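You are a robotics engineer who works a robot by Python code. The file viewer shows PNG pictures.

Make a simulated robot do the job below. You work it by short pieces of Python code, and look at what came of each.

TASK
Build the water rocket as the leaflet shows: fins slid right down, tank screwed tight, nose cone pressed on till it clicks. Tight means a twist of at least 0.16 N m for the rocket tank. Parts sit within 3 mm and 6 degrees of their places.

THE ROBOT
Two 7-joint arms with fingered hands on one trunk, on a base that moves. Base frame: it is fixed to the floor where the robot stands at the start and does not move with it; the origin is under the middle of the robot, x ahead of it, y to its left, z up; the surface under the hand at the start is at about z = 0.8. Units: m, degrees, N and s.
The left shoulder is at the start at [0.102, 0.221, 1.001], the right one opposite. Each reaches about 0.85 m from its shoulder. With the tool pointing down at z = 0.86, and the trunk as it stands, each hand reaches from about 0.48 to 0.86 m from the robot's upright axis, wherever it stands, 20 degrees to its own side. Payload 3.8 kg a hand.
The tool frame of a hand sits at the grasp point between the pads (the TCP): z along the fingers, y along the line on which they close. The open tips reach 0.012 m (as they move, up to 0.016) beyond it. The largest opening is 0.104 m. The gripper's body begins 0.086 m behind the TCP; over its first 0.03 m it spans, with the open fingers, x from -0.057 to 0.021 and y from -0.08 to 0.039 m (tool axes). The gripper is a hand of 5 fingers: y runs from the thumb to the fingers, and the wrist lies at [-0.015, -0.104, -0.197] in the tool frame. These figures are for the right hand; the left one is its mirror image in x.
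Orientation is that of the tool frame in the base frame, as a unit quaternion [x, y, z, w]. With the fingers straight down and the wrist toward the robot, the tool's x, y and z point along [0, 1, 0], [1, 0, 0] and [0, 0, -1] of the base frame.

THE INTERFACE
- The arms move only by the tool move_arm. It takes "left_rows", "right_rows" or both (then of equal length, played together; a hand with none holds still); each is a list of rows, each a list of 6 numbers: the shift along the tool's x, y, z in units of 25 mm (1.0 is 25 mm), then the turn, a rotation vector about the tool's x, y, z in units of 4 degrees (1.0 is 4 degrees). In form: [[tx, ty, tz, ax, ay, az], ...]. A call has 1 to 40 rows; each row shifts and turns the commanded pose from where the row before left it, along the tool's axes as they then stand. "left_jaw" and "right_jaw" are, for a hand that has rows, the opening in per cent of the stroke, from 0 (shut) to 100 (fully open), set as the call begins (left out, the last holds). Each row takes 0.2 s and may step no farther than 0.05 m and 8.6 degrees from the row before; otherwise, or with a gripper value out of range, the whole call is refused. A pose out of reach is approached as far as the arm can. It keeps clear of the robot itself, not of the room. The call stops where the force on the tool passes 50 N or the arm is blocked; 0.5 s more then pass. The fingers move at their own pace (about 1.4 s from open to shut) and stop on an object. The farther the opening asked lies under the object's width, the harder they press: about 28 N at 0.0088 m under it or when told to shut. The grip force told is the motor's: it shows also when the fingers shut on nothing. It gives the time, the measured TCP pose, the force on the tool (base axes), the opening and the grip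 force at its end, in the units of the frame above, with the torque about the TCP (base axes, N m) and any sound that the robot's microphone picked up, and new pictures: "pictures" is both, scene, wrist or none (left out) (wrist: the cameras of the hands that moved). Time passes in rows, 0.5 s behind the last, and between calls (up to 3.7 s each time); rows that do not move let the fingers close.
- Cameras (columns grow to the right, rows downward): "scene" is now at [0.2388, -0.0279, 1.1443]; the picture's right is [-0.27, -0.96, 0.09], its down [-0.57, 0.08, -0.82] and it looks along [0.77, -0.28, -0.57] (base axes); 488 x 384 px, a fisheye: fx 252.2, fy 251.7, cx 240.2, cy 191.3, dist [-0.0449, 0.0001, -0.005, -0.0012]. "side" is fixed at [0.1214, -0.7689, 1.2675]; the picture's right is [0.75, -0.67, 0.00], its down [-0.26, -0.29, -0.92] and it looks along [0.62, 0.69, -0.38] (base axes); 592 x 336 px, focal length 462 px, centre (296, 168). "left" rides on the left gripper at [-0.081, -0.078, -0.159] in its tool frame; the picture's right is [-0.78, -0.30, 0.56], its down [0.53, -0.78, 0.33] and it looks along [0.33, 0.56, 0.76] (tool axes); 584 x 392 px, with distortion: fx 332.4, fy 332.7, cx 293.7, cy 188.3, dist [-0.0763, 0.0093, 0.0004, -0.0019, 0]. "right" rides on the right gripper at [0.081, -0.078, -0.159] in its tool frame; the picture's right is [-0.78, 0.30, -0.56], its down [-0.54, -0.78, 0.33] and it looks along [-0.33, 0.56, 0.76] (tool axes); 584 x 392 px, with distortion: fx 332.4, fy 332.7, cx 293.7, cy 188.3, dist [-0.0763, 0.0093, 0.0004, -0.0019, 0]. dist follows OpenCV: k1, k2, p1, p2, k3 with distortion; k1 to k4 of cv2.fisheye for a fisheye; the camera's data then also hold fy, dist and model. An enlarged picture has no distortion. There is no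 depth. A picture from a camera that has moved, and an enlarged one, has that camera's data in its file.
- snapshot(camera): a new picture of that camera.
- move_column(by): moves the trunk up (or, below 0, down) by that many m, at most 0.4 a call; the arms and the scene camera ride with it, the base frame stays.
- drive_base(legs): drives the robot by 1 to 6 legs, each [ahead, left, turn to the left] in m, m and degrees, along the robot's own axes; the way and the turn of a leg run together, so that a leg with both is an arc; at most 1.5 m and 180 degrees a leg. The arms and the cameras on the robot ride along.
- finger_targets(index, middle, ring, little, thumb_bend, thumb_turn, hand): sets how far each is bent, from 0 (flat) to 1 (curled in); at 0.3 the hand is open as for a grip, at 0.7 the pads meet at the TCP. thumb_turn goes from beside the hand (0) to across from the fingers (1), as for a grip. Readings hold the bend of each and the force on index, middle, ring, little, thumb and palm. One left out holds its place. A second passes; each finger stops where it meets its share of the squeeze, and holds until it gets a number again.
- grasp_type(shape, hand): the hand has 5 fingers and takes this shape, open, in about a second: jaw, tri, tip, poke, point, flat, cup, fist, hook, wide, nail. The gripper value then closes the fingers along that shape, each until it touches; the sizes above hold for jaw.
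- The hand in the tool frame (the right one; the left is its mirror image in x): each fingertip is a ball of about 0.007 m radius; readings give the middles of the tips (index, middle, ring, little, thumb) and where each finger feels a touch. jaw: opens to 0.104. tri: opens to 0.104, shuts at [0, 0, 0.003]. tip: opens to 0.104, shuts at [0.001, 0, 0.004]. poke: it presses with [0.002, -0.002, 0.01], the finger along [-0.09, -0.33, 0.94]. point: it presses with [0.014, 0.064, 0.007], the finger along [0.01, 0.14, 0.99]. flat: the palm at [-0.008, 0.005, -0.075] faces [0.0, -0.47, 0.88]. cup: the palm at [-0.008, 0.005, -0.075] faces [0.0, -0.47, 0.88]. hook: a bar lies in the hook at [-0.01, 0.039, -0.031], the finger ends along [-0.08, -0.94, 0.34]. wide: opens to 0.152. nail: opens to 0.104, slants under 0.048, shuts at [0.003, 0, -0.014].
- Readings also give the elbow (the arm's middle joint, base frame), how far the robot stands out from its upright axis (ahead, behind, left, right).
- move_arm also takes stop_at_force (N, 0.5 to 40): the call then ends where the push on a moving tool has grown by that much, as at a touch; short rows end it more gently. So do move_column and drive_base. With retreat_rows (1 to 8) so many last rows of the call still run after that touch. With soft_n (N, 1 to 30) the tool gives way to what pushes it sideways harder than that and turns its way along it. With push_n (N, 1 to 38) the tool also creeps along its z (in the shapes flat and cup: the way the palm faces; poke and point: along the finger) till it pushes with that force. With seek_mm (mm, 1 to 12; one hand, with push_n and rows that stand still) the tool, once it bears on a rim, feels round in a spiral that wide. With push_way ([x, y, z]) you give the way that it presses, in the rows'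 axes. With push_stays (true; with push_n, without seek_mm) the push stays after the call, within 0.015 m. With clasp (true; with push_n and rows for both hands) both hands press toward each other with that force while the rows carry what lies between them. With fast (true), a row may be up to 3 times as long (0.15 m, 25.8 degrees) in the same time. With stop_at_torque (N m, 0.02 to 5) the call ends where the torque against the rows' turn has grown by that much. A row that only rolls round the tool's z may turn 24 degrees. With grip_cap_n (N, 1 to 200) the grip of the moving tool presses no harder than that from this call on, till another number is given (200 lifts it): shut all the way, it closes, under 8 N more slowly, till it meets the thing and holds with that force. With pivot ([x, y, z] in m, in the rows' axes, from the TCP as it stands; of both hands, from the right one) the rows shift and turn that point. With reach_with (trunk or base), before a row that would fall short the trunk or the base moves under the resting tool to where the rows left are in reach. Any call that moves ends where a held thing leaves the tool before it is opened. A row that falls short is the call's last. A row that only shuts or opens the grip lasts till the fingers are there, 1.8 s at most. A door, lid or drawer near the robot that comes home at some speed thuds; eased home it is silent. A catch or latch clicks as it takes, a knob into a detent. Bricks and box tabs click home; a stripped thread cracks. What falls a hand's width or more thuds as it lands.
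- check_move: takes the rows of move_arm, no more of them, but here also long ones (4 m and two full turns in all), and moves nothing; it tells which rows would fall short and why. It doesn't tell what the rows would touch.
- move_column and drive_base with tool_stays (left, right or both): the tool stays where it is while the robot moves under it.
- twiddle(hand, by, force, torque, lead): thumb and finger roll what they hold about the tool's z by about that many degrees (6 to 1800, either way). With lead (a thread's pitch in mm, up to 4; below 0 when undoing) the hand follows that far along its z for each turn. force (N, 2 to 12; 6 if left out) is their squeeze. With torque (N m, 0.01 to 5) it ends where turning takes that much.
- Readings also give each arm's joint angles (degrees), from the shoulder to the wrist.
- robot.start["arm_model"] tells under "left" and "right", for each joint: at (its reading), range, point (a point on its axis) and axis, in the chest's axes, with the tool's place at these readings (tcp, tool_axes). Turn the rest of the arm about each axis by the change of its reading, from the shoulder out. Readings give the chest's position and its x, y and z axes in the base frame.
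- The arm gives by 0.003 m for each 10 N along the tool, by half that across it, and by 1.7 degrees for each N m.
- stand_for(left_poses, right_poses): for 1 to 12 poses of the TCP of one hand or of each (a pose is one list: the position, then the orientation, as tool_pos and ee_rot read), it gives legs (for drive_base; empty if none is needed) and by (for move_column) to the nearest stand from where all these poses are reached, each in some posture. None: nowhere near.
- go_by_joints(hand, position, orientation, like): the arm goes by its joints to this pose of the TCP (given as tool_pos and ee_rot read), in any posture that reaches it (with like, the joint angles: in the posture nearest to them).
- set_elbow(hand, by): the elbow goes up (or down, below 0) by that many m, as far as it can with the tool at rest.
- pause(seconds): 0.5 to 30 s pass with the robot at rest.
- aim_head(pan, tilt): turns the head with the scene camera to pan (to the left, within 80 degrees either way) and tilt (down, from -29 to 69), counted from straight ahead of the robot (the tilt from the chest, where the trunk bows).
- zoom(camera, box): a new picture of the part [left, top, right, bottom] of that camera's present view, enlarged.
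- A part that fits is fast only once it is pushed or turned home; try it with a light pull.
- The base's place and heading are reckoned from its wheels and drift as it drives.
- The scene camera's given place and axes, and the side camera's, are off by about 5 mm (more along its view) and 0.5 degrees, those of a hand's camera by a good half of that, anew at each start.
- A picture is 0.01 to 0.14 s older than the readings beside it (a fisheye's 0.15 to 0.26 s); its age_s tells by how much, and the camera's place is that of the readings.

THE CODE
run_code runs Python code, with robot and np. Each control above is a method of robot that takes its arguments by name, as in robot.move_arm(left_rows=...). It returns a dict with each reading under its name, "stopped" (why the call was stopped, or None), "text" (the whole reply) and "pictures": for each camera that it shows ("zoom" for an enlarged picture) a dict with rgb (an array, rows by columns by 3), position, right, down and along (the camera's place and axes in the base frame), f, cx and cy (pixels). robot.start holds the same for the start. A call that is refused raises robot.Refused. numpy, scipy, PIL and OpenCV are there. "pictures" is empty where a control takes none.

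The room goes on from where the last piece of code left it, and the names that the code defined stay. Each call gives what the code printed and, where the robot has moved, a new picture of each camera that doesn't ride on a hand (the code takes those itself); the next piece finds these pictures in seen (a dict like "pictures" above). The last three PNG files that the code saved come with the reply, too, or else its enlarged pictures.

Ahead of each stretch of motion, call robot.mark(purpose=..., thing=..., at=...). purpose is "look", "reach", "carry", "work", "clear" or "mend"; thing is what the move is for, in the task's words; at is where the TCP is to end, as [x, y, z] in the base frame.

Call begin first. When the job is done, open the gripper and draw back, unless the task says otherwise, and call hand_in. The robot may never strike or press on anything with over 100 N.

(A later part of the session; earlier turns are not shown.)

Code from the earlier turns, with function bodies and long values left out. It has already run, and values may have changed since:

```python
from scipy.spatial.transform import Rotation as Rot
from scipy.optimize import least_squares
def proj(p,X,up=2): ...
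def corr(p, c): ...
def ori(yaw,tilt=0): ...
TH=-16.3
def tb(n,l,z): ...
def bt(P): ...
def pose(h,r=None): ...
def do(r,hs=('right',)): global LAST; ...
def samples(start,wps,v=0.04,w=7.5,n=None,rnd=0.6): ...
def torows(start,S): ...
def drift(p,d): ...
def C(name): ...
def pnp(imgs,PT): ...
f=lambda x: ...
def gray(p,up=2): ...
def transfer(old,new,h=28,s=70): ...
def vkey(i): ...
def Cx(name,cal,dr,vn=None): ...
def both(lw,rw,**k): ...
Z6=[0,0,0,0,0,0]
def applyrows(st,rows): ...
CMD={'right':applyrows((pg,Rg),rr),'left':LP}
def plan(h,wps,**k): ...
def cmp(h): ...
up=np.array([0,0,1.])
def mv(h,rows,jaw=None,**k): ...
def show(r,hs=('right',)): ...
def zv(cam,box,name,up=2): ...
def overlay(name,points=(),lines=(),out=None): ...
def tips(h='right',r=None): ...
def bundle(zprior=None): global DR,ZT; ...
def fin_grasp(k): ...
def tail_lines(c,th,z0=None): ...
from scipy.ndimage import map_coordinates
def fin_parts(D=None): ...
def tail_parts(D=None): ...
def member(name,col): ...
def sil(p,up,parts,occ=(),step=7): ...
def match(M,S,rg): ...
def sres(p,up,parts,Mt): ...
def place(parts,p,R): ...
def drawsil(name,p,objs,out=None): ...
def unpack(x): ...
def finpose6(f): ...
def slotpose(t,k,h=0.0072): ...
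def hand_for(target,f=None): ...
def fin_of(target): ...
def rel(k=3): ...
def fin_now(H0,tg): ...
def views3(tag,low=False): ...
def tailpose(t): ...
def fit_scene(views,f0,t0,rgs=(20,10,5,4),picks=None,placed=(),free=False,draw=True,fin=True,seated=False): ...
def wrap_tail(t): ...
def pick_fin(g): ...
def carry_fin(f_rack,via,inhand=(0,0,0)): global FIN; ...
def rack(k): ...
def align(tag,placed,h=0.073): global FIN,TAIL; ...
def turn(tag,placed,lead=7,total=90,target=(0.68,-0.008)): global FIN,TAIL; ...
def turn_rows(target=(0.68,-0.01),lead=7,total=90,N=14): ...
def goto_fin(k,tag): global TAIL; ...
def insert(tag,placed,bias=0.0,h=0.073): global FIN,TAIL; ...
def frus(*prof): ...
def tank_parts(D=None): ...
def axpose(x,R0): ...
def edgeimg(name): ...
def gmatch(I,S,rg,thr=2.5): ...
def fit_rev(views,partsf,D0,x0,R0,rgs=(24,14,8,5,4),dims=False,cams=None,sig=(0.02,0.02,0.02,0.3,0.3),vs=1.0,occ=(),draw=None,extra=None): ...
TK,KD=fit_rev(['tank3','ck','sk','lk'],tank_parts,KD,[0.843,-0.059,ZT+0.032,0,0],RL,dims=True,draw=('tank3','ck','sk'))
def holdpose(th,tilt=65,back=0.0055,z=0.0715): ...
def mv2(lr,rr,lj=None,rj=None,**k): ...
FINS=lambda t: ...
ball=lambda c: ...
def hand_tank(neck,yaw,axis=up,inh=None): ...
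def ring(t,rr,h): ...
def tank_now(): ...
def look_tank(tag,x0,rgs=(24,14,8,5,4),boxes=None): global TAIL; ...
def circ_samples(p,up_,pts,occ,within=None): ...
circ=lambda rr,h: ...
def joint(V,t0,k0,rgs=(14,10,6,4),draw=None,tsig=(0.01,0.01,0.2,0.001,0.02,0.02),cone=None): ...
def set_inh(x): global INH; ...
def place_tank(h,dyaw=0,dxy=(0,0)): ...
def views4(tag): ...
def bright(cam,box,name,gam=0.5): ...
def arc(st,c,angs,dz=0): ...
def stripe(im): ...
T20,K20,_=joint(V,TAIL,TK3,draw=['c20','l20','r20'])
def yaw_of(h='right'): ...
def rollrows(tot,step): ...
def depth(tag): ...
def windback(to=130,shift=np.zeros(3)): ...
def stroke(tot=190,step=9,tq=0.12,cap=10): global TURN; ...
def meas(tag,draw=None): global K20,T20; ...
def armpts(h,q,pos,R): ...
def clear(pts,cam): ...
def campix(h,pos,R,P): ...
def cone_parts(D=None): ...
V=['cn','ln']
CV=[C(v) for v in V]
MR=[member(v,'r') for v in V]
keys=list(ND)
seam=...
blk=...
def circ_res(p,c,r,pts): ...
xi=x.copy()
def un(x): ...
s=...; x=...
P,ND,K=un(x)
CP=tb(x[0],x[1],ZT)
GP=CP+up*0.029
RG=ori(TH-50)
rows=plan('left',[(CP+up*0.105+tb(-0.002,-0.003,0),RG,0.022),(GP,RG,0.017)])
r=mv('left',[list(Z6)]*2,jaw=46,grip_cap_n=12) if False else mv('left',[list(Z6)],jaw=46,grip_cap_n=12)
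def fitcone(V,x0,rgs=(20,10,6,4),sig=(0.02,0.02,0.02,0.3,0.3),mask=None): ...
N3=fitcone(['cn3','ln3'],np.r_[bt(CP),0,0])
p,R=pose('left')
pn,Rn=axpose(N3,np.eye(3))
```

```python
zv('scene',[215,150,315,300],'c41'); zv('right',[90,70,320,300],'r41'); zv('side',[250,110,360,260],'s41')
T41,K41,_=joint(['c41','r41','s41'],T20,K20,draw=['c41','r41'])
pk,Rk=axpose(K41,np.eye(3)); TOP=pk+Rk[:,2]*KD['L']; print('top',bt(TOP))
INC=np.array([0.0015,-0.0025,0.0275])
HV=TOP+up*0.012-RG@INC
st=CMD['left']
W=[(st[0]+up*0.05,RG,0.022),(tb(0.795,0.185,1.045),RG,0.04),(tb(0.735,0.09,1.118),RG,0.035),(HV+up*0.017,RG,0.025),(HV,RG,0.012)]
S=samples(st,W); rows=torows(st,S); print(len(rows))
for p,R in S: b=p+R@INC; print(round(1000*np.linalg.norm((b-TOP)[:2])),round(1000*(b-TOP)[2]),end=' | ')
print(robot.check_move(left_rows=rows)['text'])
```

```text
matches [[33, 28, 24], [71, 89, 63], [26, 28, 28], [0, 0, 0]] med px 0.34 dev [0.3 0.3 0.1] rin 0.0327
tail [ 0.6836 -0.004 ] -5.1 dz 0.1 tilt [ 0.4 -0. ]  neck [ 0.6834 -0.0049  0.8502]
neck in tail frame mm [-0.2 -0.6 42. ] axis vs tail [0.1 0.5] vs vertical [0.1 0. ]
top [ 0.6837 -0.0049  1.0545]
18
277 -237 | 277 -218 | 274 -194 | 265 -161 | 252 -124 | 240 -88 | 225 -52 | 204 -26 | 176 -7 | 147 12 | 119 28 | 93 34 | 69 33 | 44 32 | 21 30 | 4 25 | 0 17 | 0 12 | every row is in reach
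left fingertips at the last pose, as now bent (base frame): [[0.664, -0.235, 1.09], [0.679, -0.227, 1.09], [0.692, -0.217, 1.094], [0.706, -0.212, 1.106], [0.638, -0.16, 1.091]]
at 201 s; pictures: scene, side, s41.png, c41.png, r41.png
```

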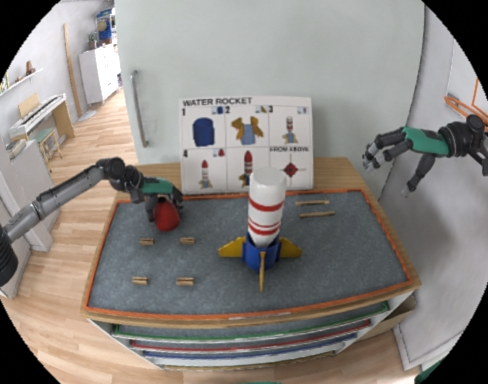

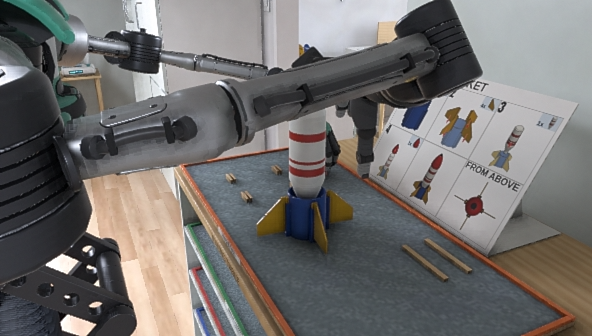

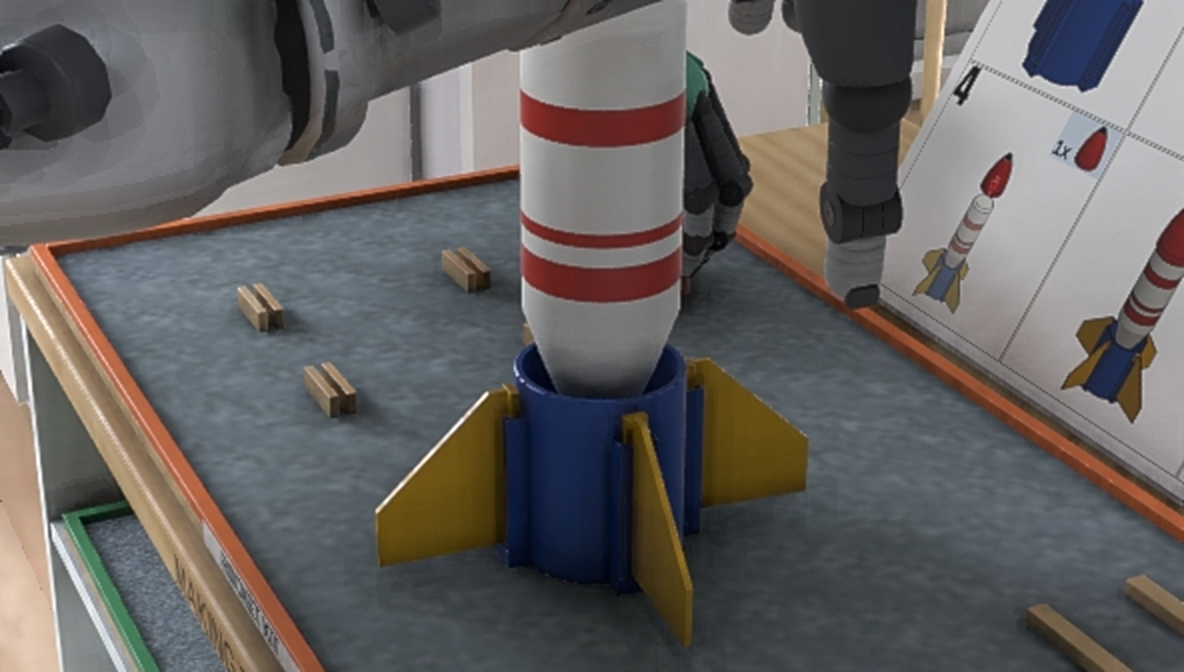

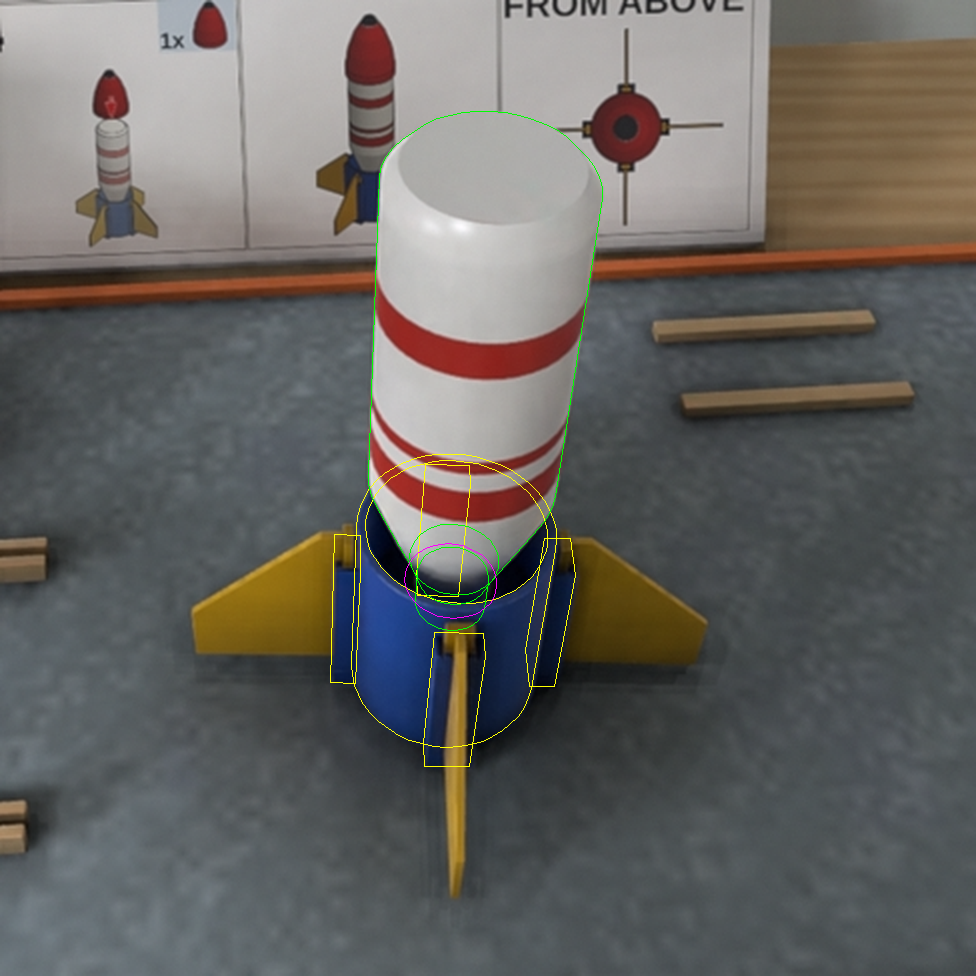

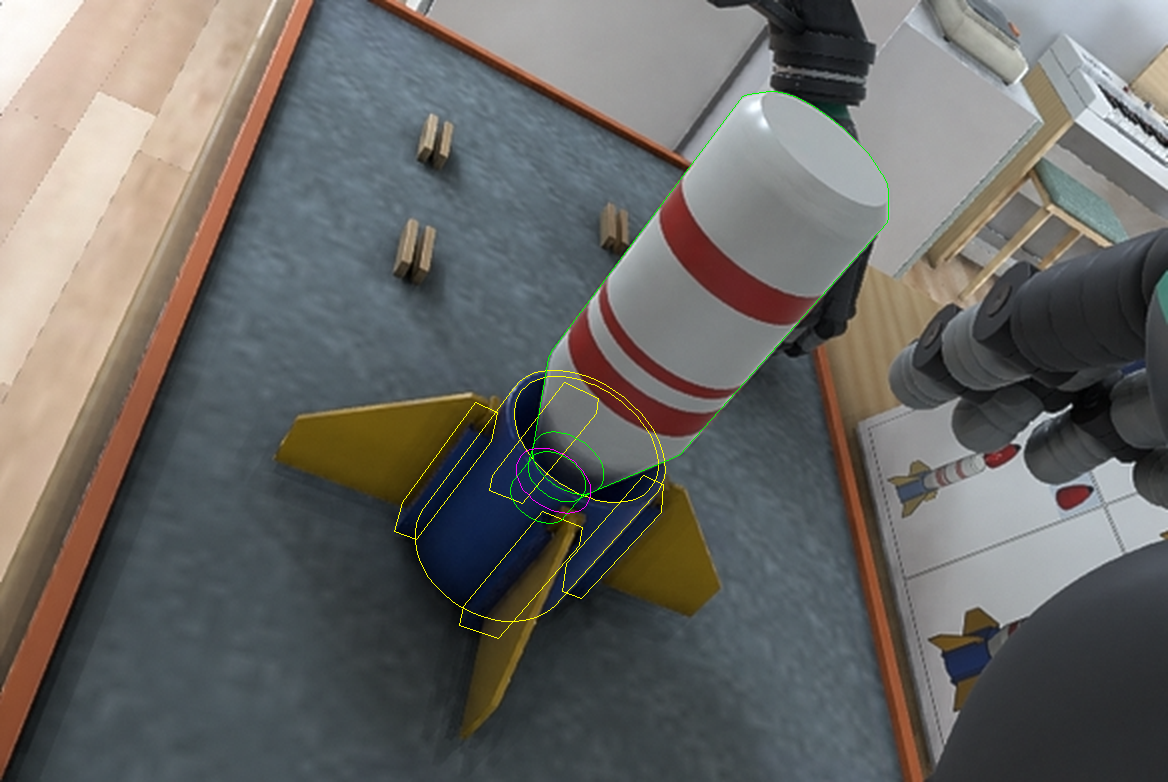

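```python
robot.mark(purpose='carry',thing='nose cone',at=[float(x) for x in HV])
r=mv('left',rows); print(r['left_fingertips'],r['left_touch'])
zv('scene',[205,95,325,245],'c42'); zv('right',[200,10,380,170],'r42'); zv('left',[200,120,460,392],'l42')
```

```text
t 204.9 stopped None
left pos(table) [ 0.6844 -0.0067  1.0933] y-axis [ 0.638 -0.77  -0.009] z-axis [-0.007  0.005 -1.   ]
  F [-0.4  0.4 -0.3] T [-0.02  0.03 -0.02] w 0.0613 grip 11.6 ff [5.5, 5.0, 0.1, 0.0, 10.4, 0.0] q [108.  22. -83.  96.  86. -67.  26.]
  read-cmd mm [ 0.2  1.1 -0.7] deg [ 0.3   0.42 -0.38]
[[-0.0059, 0.0375, 0.004], [0.0108, 0.0361, 0.0035], [0.0266, 0.0296, 0.0], [0.043, 0.0315, -0.0116], [-0.0002, -0.0414, 0.0024]] [[-0.004, 0.0314, 0.0049], [0.0098, 0.0307, 0.0056], None, None, [-0.0001, -0.0356, 0.0048]]
at 205 s; pictures: scene, side, c42.png, r42.png, l42.png
```

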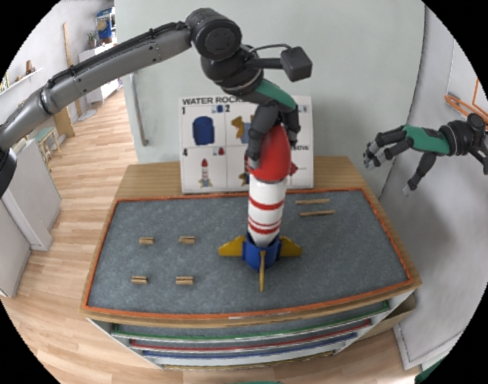

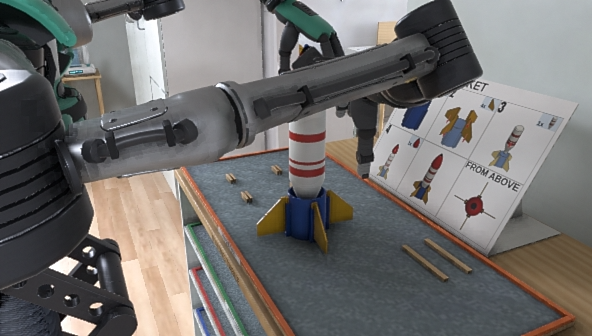

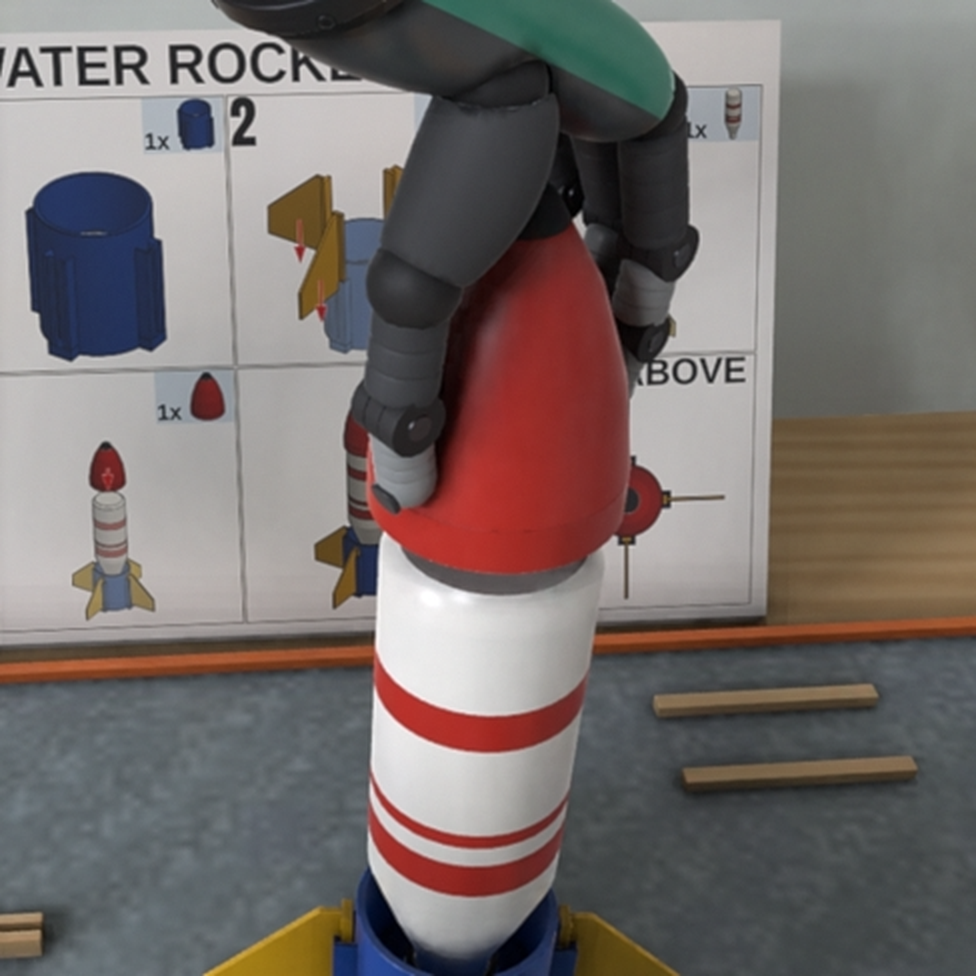

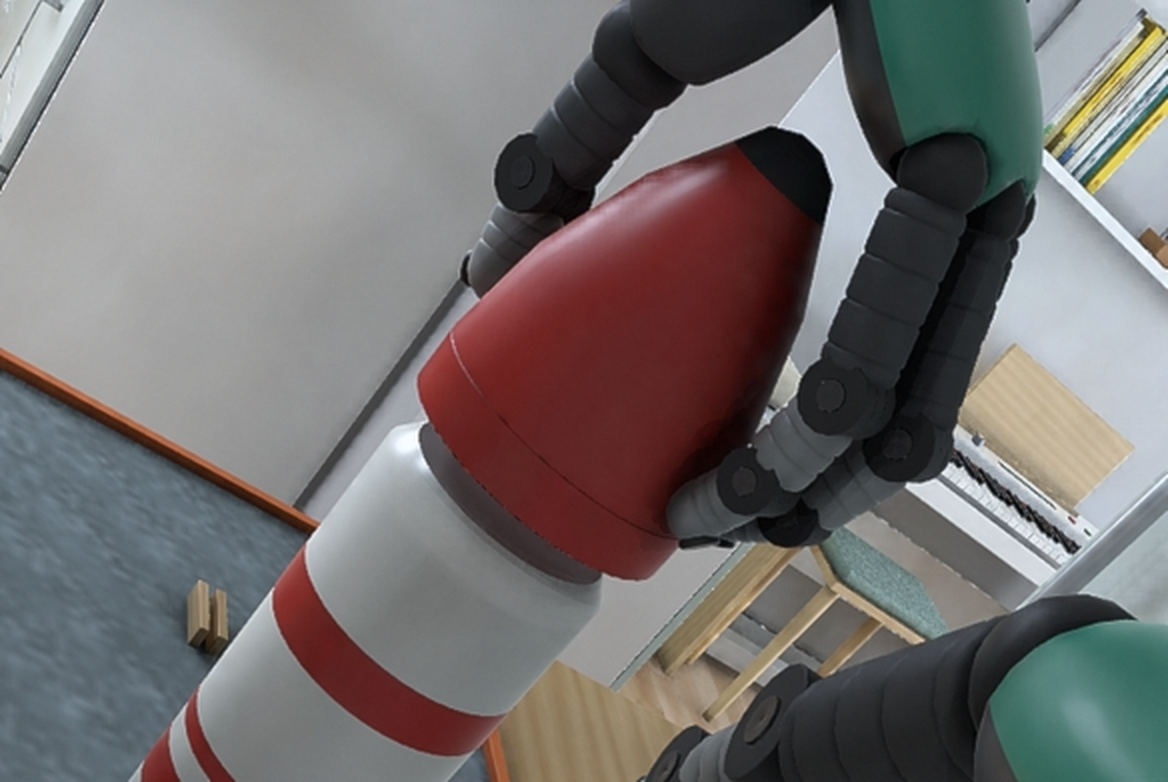

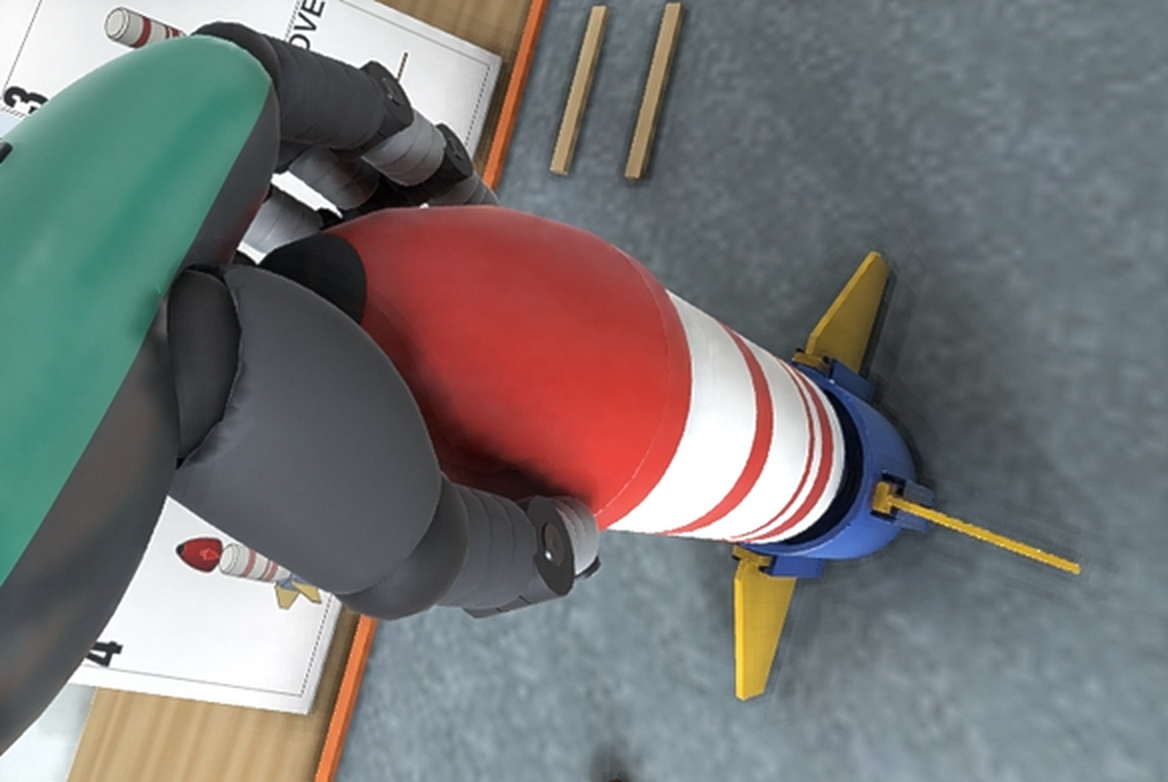

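```python
def pair(V,k0,n0,rgs=(14,9,6,4),draw=None):
    nv=len(V); CV=[C(v) for v in V]; I=[edgeimg(v) for v in V]; MR=[member(v,'r') for v in V]
    x=np.r_[k0,n0,np.zeros(6*nv)]; xi=x.copy(); KP_=tank_parts(); NP_=cone_parts()
    def un(x): return [corr(c,x[10+6*i:16+6*i]) for i,c in enumerate(CV)],place(KP_,*axpose(x[:5],np.eye(3))),place(NP_,*axpose(x[5:10],np.eye(3)))
    for rg in rgs:
        P,K,N=un(x)
        Mk=[gmatch(im,[s for s in sil(p,2,K,occ=N,step=9) if s[0]==2],rg) for p,im in zip(P,I)]
        Mn=[]
        for p,im,M in zip(P,I,MR):
            S=sil(p,2,N,step=7); g=gmatch(im,S,rg)
            # keep edges that have red just inside and no red outside
            Mn.append([m for m in g if map_coordinates(M,[[(m[4]-5*m[5])[1]],[(m[4]-5*m[5])[0]]],order=1)[0]>0 and map_coordinates(M,[[(m[4]+4*m[5])[1]],[(m[4]+4*m[5])[0]]],order=1)[0]<0])
        c=max(1.2,rg/4)
        def res(x):
            P,K,N=un(x); e=np.concatenate([sres(p,2,O,m) for O,M in ((K,Mk),(N,Mn)) for p,m in zip(P,M)])
            return np.r_[np.sign(e)*c*np.sqrt(np.log1p((e/c)**2))/3,(x[10:].reshape(-1,6)/np.array([0.001]*3+[0.003]*3)).ravel(),(x[:5]-xi[:5])/np.array([.002,.002,.0005,.02,.02]),(x[5:10]-xi[5:10])/np.array([.02]*3+[.3]*2)]
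        s=least_squares(res,x,x_scale=0.001,max_nfev=20); x=s.x
    P,K,N=un(x); pk,Rk=axpose(x[:5],np.eye(3)); pn,Rn=axpose(x[5:10],np.eye(3)); top=pk+Rk[:,2]*KD['L']
    print([len(m) for m in Mk],[len(m) for m in Mn],'med',round(3*np.median(np.abs(s.fun)),2),'dev',np.round(np.abs(x[10:].reshape(-1,6)/np.array([0.001]*3+[0.003]*3)).max(1),1))
    print('tank top',bt(top),'tank lean',np.round(np.degrees(bt(Rk[:,2]))[:2],1),' cone base - top mm',np.round(1000*Rk.T@(pn-top),1),'cone lean vs tank',np.round(np.degrees(Rk.T@Rn[:,2])[:2],1))
    for v,p in zip(V,P):
        if draw is None or v in draw: drawsil(v,p,[(K,(0,255,0)),(N,(0,255,255)),(place([frus((ND['h0'],ND['R']))],pn,Rn),(255,255,0)),(place([frus((ND['h3'],ND['r3']))],pn,Rn),(255,255,0))])
    return x[:5],x[5:10]
p,R=pose('left')
K42,N42=pair(['c42','r42','l42'],K41,np.r_[bt(p+R@INC),0,0])
pn,Rn=axpose(N42,np.eye(3)); print('in hand',np.round(1000*R.T@(pn-p),1),np.round(np.degrees(R.T@Rn[:,2])[:2],1))
```

```text
[86, 79, 47] [71, 71, 78] med 0.46 dev [1.4 1.  1.4]
tank top [ 0.6829 -0.0041  1.0544] tank lean [0.  0.2]  cone base - top mm [ 0.8  0.4 11.2] cone lean vs tank [0.6 0.1]
in hand [ 1.5 -2.5 27.7] [ 0.5 -0.3]
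at 205 s; pictures: c42.png, r42.png, l42.png
```

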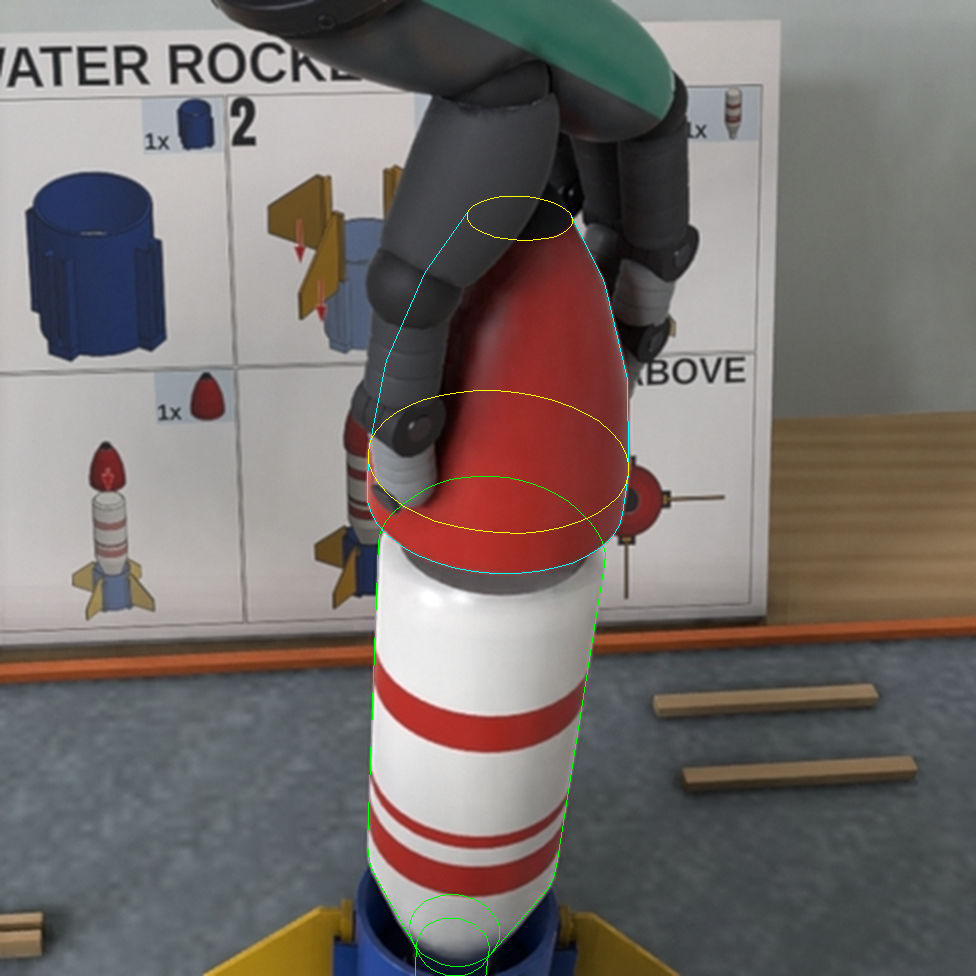

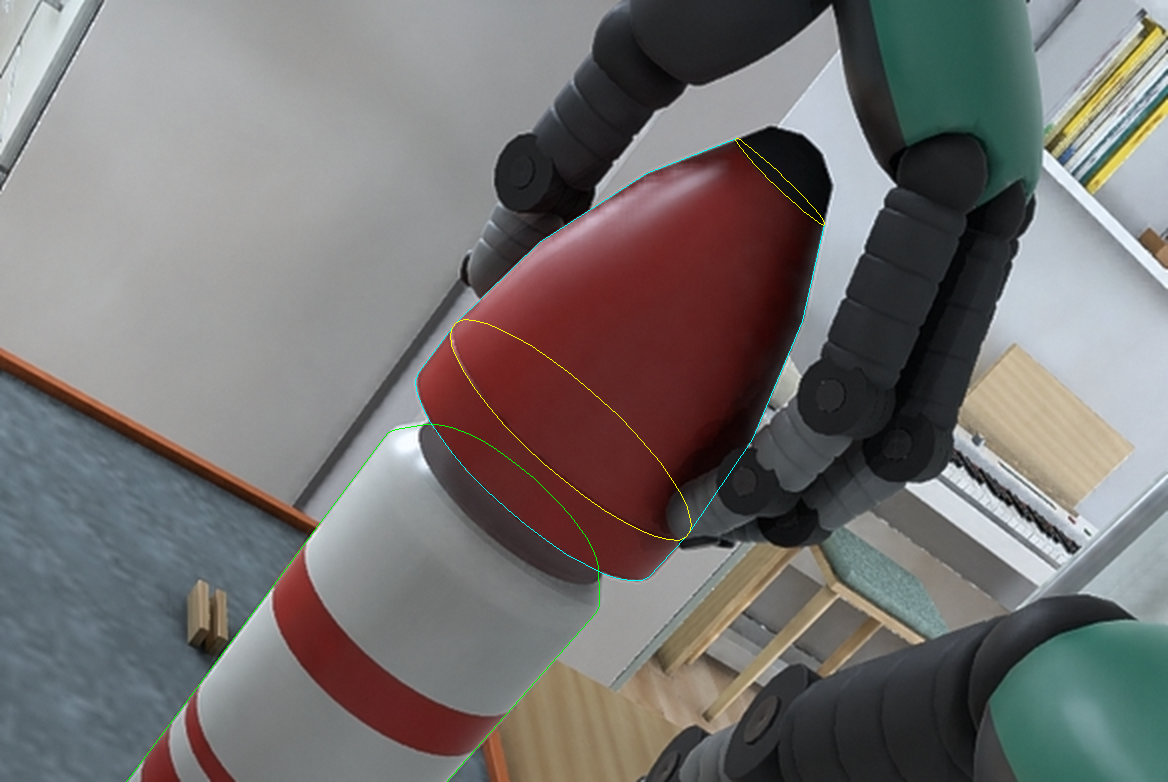

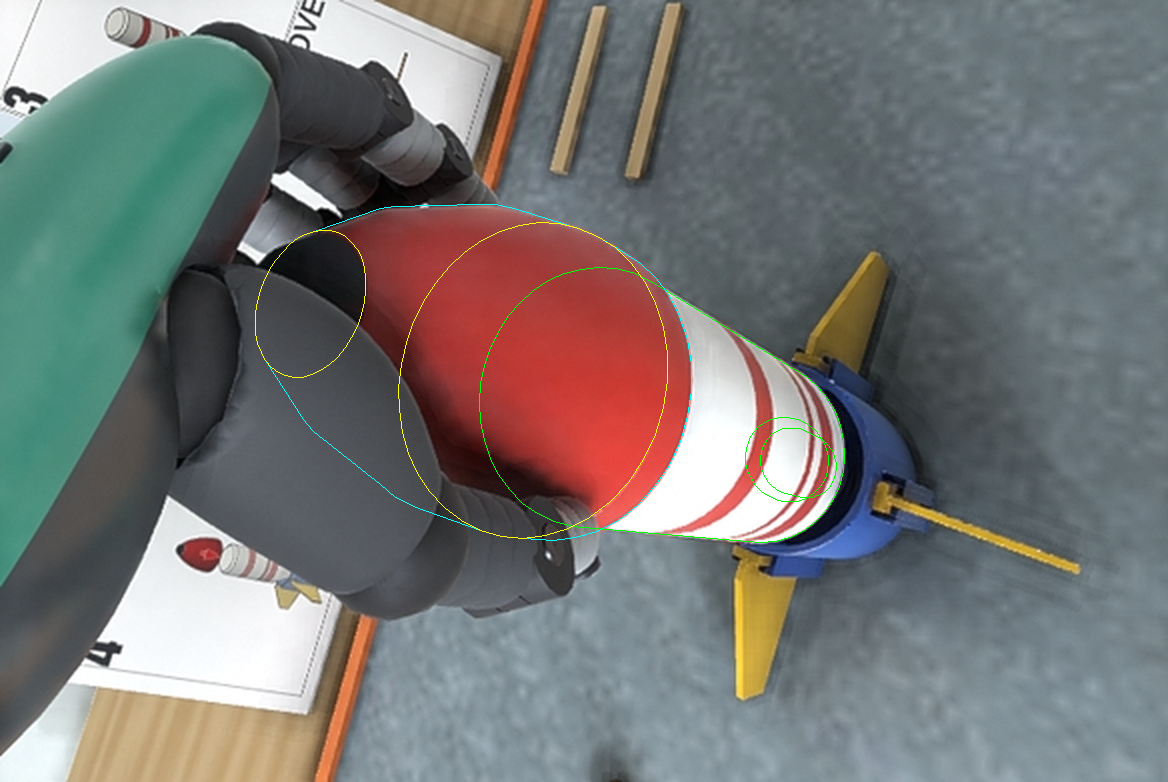

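```python
st=CMD['left']; tgt=st[0]+tb(-0.0007,-0.0004,-0.026)
robot.mark(purpose='carry',thing='nose cone',at=[float(x) for x in tgt])
R2=Rot.from_rotvec(tb(0,-np.radians(0.4),0)).as_matrix()@st[1]
S=[(st[0]+tb(-0.0009,-0.0004,0)*min(1,i/3)-up*d/1000,R2 if i>1 else st[1]) for i,d in enumerate([3,7,11,14,16.5,19,21,23,25,27],1)]
r=mv('left',torows(st,S),stop_at_force=4,grip_cap_n=18); print(r['left_fingertips'])
zv('scene',[205,95,325,245],'c43'); zv('right',[200,10,380,170],'r43'); zv('left',[200,120,460,392],'l43')
p,R=pose('left'); INC=np.array([0.0015,-0.0025,0.0277])
K43,N43=pair(['c43','r43','l43'],K42,np.r_[bt(p+R@INC),0,0],draw=['r43'])
```

```text
t 207.6 stopped stopped in row 10 (left hand): the force on the tool changed by as much as was asked; the commanded pose now lies on the row's line, as far along as the tool got
left pos(table) [ 0.6832 -0.0074  1.0689] y-axis [ 0.638 -0.77  -0.005] z-axis [-0.001  0.006 -1.   ]
  F [ 0.6  0.8 -0.6] T [0.04 0.05 0.  ] w 0.0603 grip 17.7 ff [9.9, 6.9, 0.0, 0.0, 16.3, 0.1] q [106.  23. -85.  98.  84. -64.  28.]
['heard: snap']
  read-cmd mm [ 0.   0.7 -0. ] deg [ 0.36  0.46 -0.38]
[[-0.0065, 0.036, 0.004], [0.0108, 0.0361, 0.0035], [0.0273, 0.0293, -0.0001], [0.0433, 0.0315, -0.0117], [-0.0023, -0.0411, 0.0029]]
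[71, 60, 40] [68, 81, 80] med 0.38 dev [0.5 0.5 0.8]
tank top [ 0.6828 -0.0039  1.0545] tank lean [-0.1  0.1]  cone base - top mm [ -0.2  -0.  -13.2] cone lean vs tank [ 0.1 -0.4]
at 208 s; pictures: scene, side, c43.png, l43.png, r43.png
```

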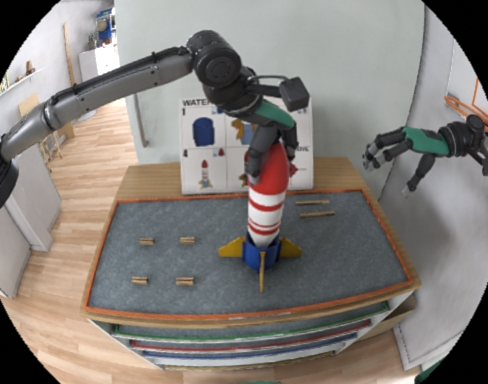

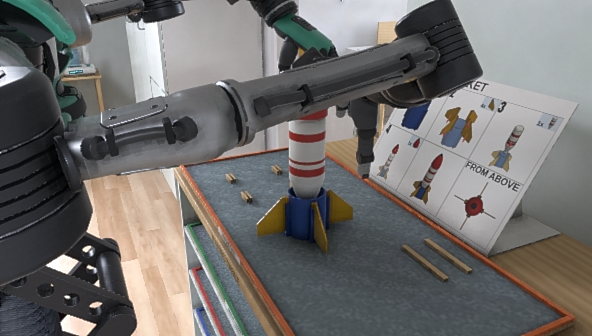

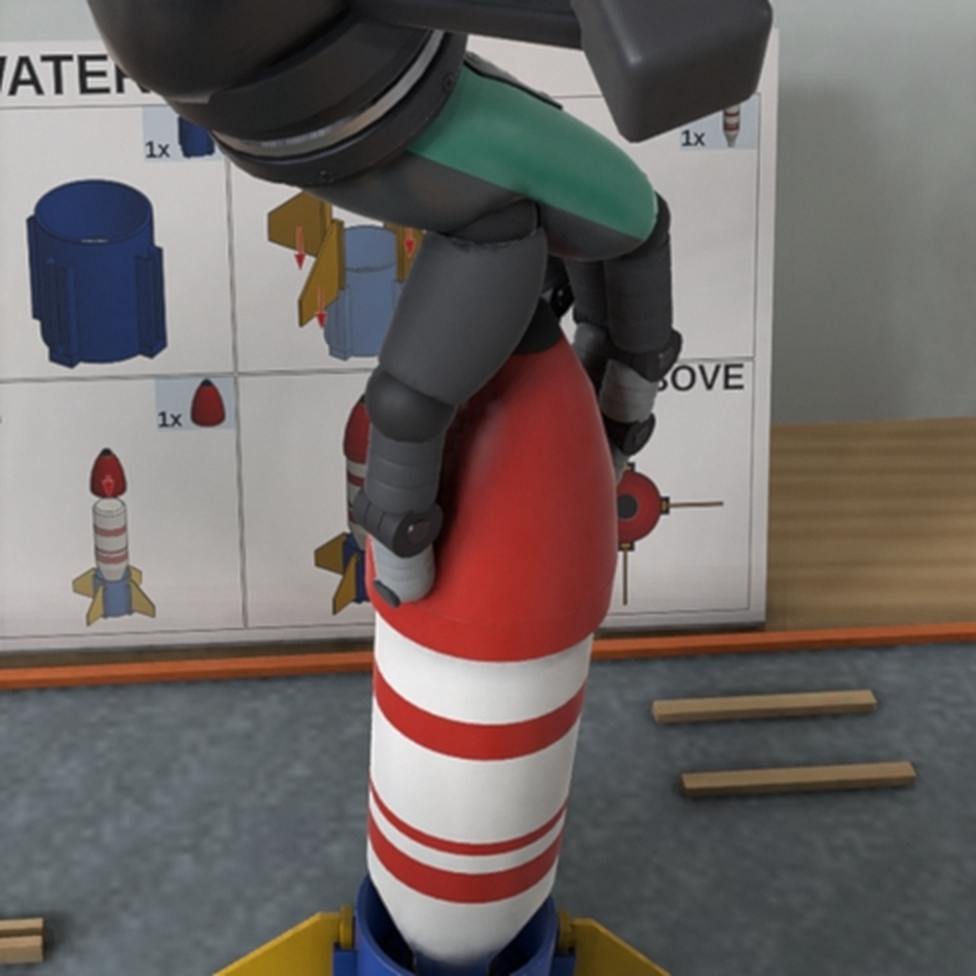

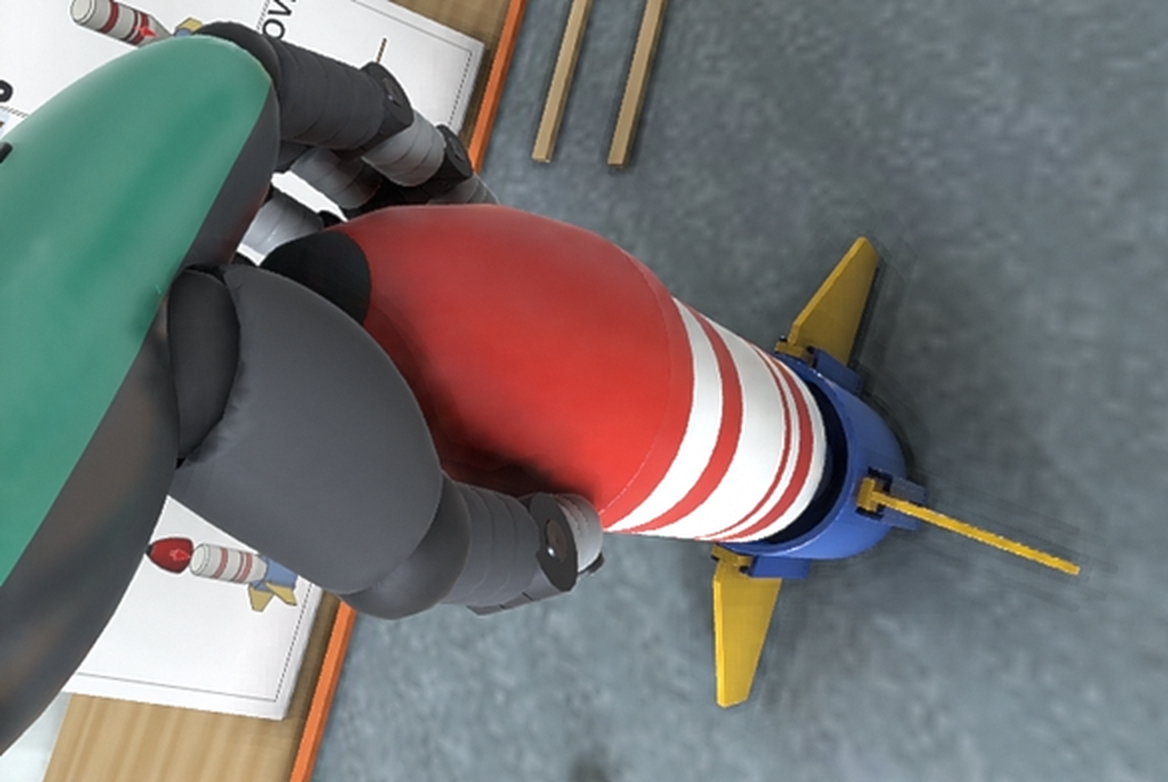

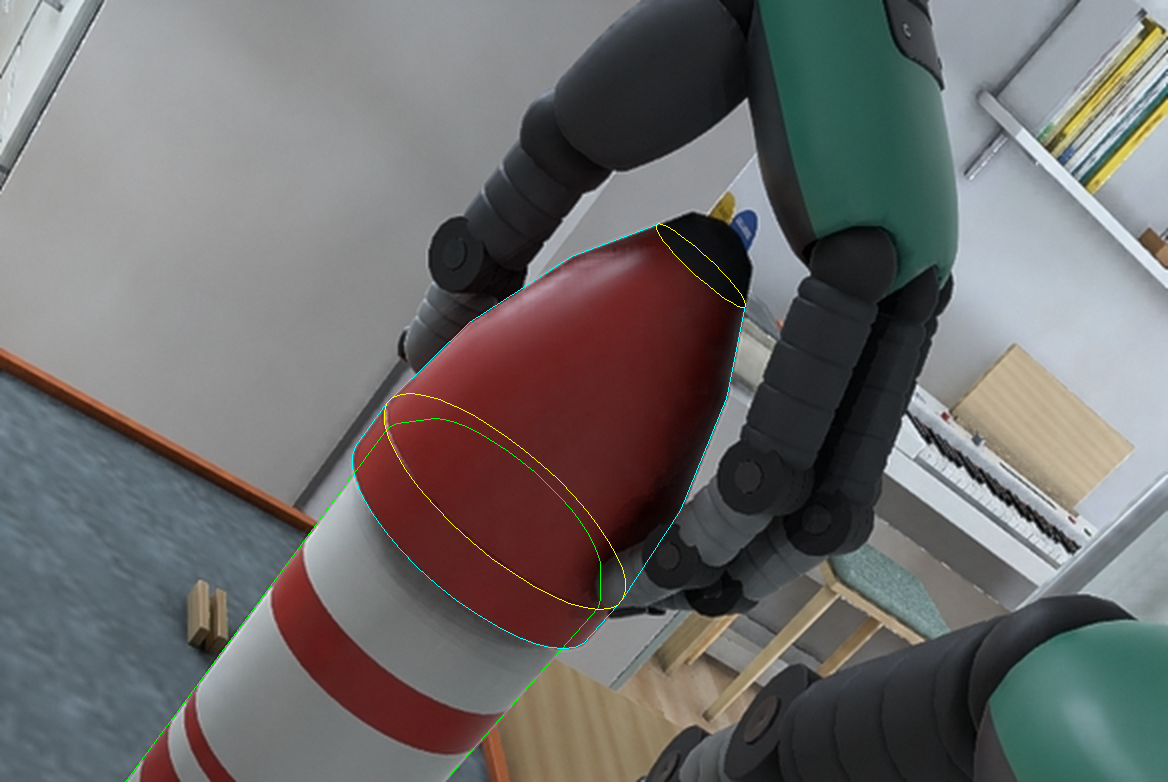

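```python
st=CMD['left']; NEU=st
robot.mark(purpose='work',thing='nose cone',at=[float(x) for x in st[0]])
r=mv('left',torows(st,[(st[0]-up*d/1000,st[1]) for d in (1.5,3,4.2)])+[list(Z6)]*2); print(r['left_mean force'])
zv('scene',[205,95,325,245],'c44'); zv('right',[200,10,380,170],'r44'); zv('left',[200,120,460,392],'l44')
K44,N44=pair(['c44','r44','l44'],K43,N43,draw=[])
st=CMD['left']
r=mv('left',torows(st,[(NEU[0]+up*d/1000,st[1]) for d in (-2,0,1.5,3)])+[list(Z6)]*2); print(r['left_mean force'])
zv('scene',[205,95,325,245],'c45'); zv('right',[200,10,380,170],'r45'); zv('left',[200,120,460,392],'l45')
K45,N45=pair(['c45','r45','l45'],K43+np.r_[0,0,0.002,0,0],N43+np.r_[0,0,0.002,0,0],draw=['r45'])
zv('side',[250,150,360,260],'s45')
```

```text
t 208.7 stopped None
left pos(table) [ 0.6831 -0.0074  1.0684] y-axis [ 0.639 -0.769 -0.002] z-axis [ 0.001  0.003 -1.   ]
  F [ 0.9 -0.1  5.3] T [0.11 0.05 0.06] w 0.0603 grip 18.6 ff [10.5, 7.9, 0.0, 0.0, 17.6, 0.0] q [106.  23. -85.  98.  83. -64.  28.]
  read-cmd mm [-0.1  0.8  3.7] deg [ 0.16  0.35 -0.27]
[0.32, -1.12, 6.16]
[71, 59, 40] [67, 79, 79] med 0.34 dev [0.6 0.3 0.6]
tank top [ 0.6825 -0.0042  1.0544] tank lean [-0.2  0.2]  cone base - top mm [ -0.2  -0.1 -13.3] cone lean vs tank [ 0.1 -0.3]
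t 210.0 stopped None
left pos(table) [ 0.6842 -0.0091  1.0719] y-axis [ 0.638 -0.77  -0.004] z-axis [-0.     0.004 -1.   ]
  F [ 0.6 -0.5 -2.2] T [-0.02  0.02 -0.03] w 0.0603 grip 18.3 ff [9.6, 7.1, 0.1, 0.0, 16.3, 0.0] q [106.  23. -84.  98.  84. -65.  27.]
  read-cmd mm [ 0.9 -1.  -0. ] deg [ 0.26  0.41 -0.38]
[0.37, -0.28, -2.16]
[71, 60, 40] [68, 79, 79] med 0.36 dev [0.8 0.6 0.7]
tank top [ 0.6831 -0.0036  1.0564] tank lean [-0.2  0.6]  cone base - top mm [ -0.2   0.  -12.7] cone lean vs tank [ 0.  -0.2]
at 210 s; pictures: scene, side, l45.png, r45.png, s45.png
```

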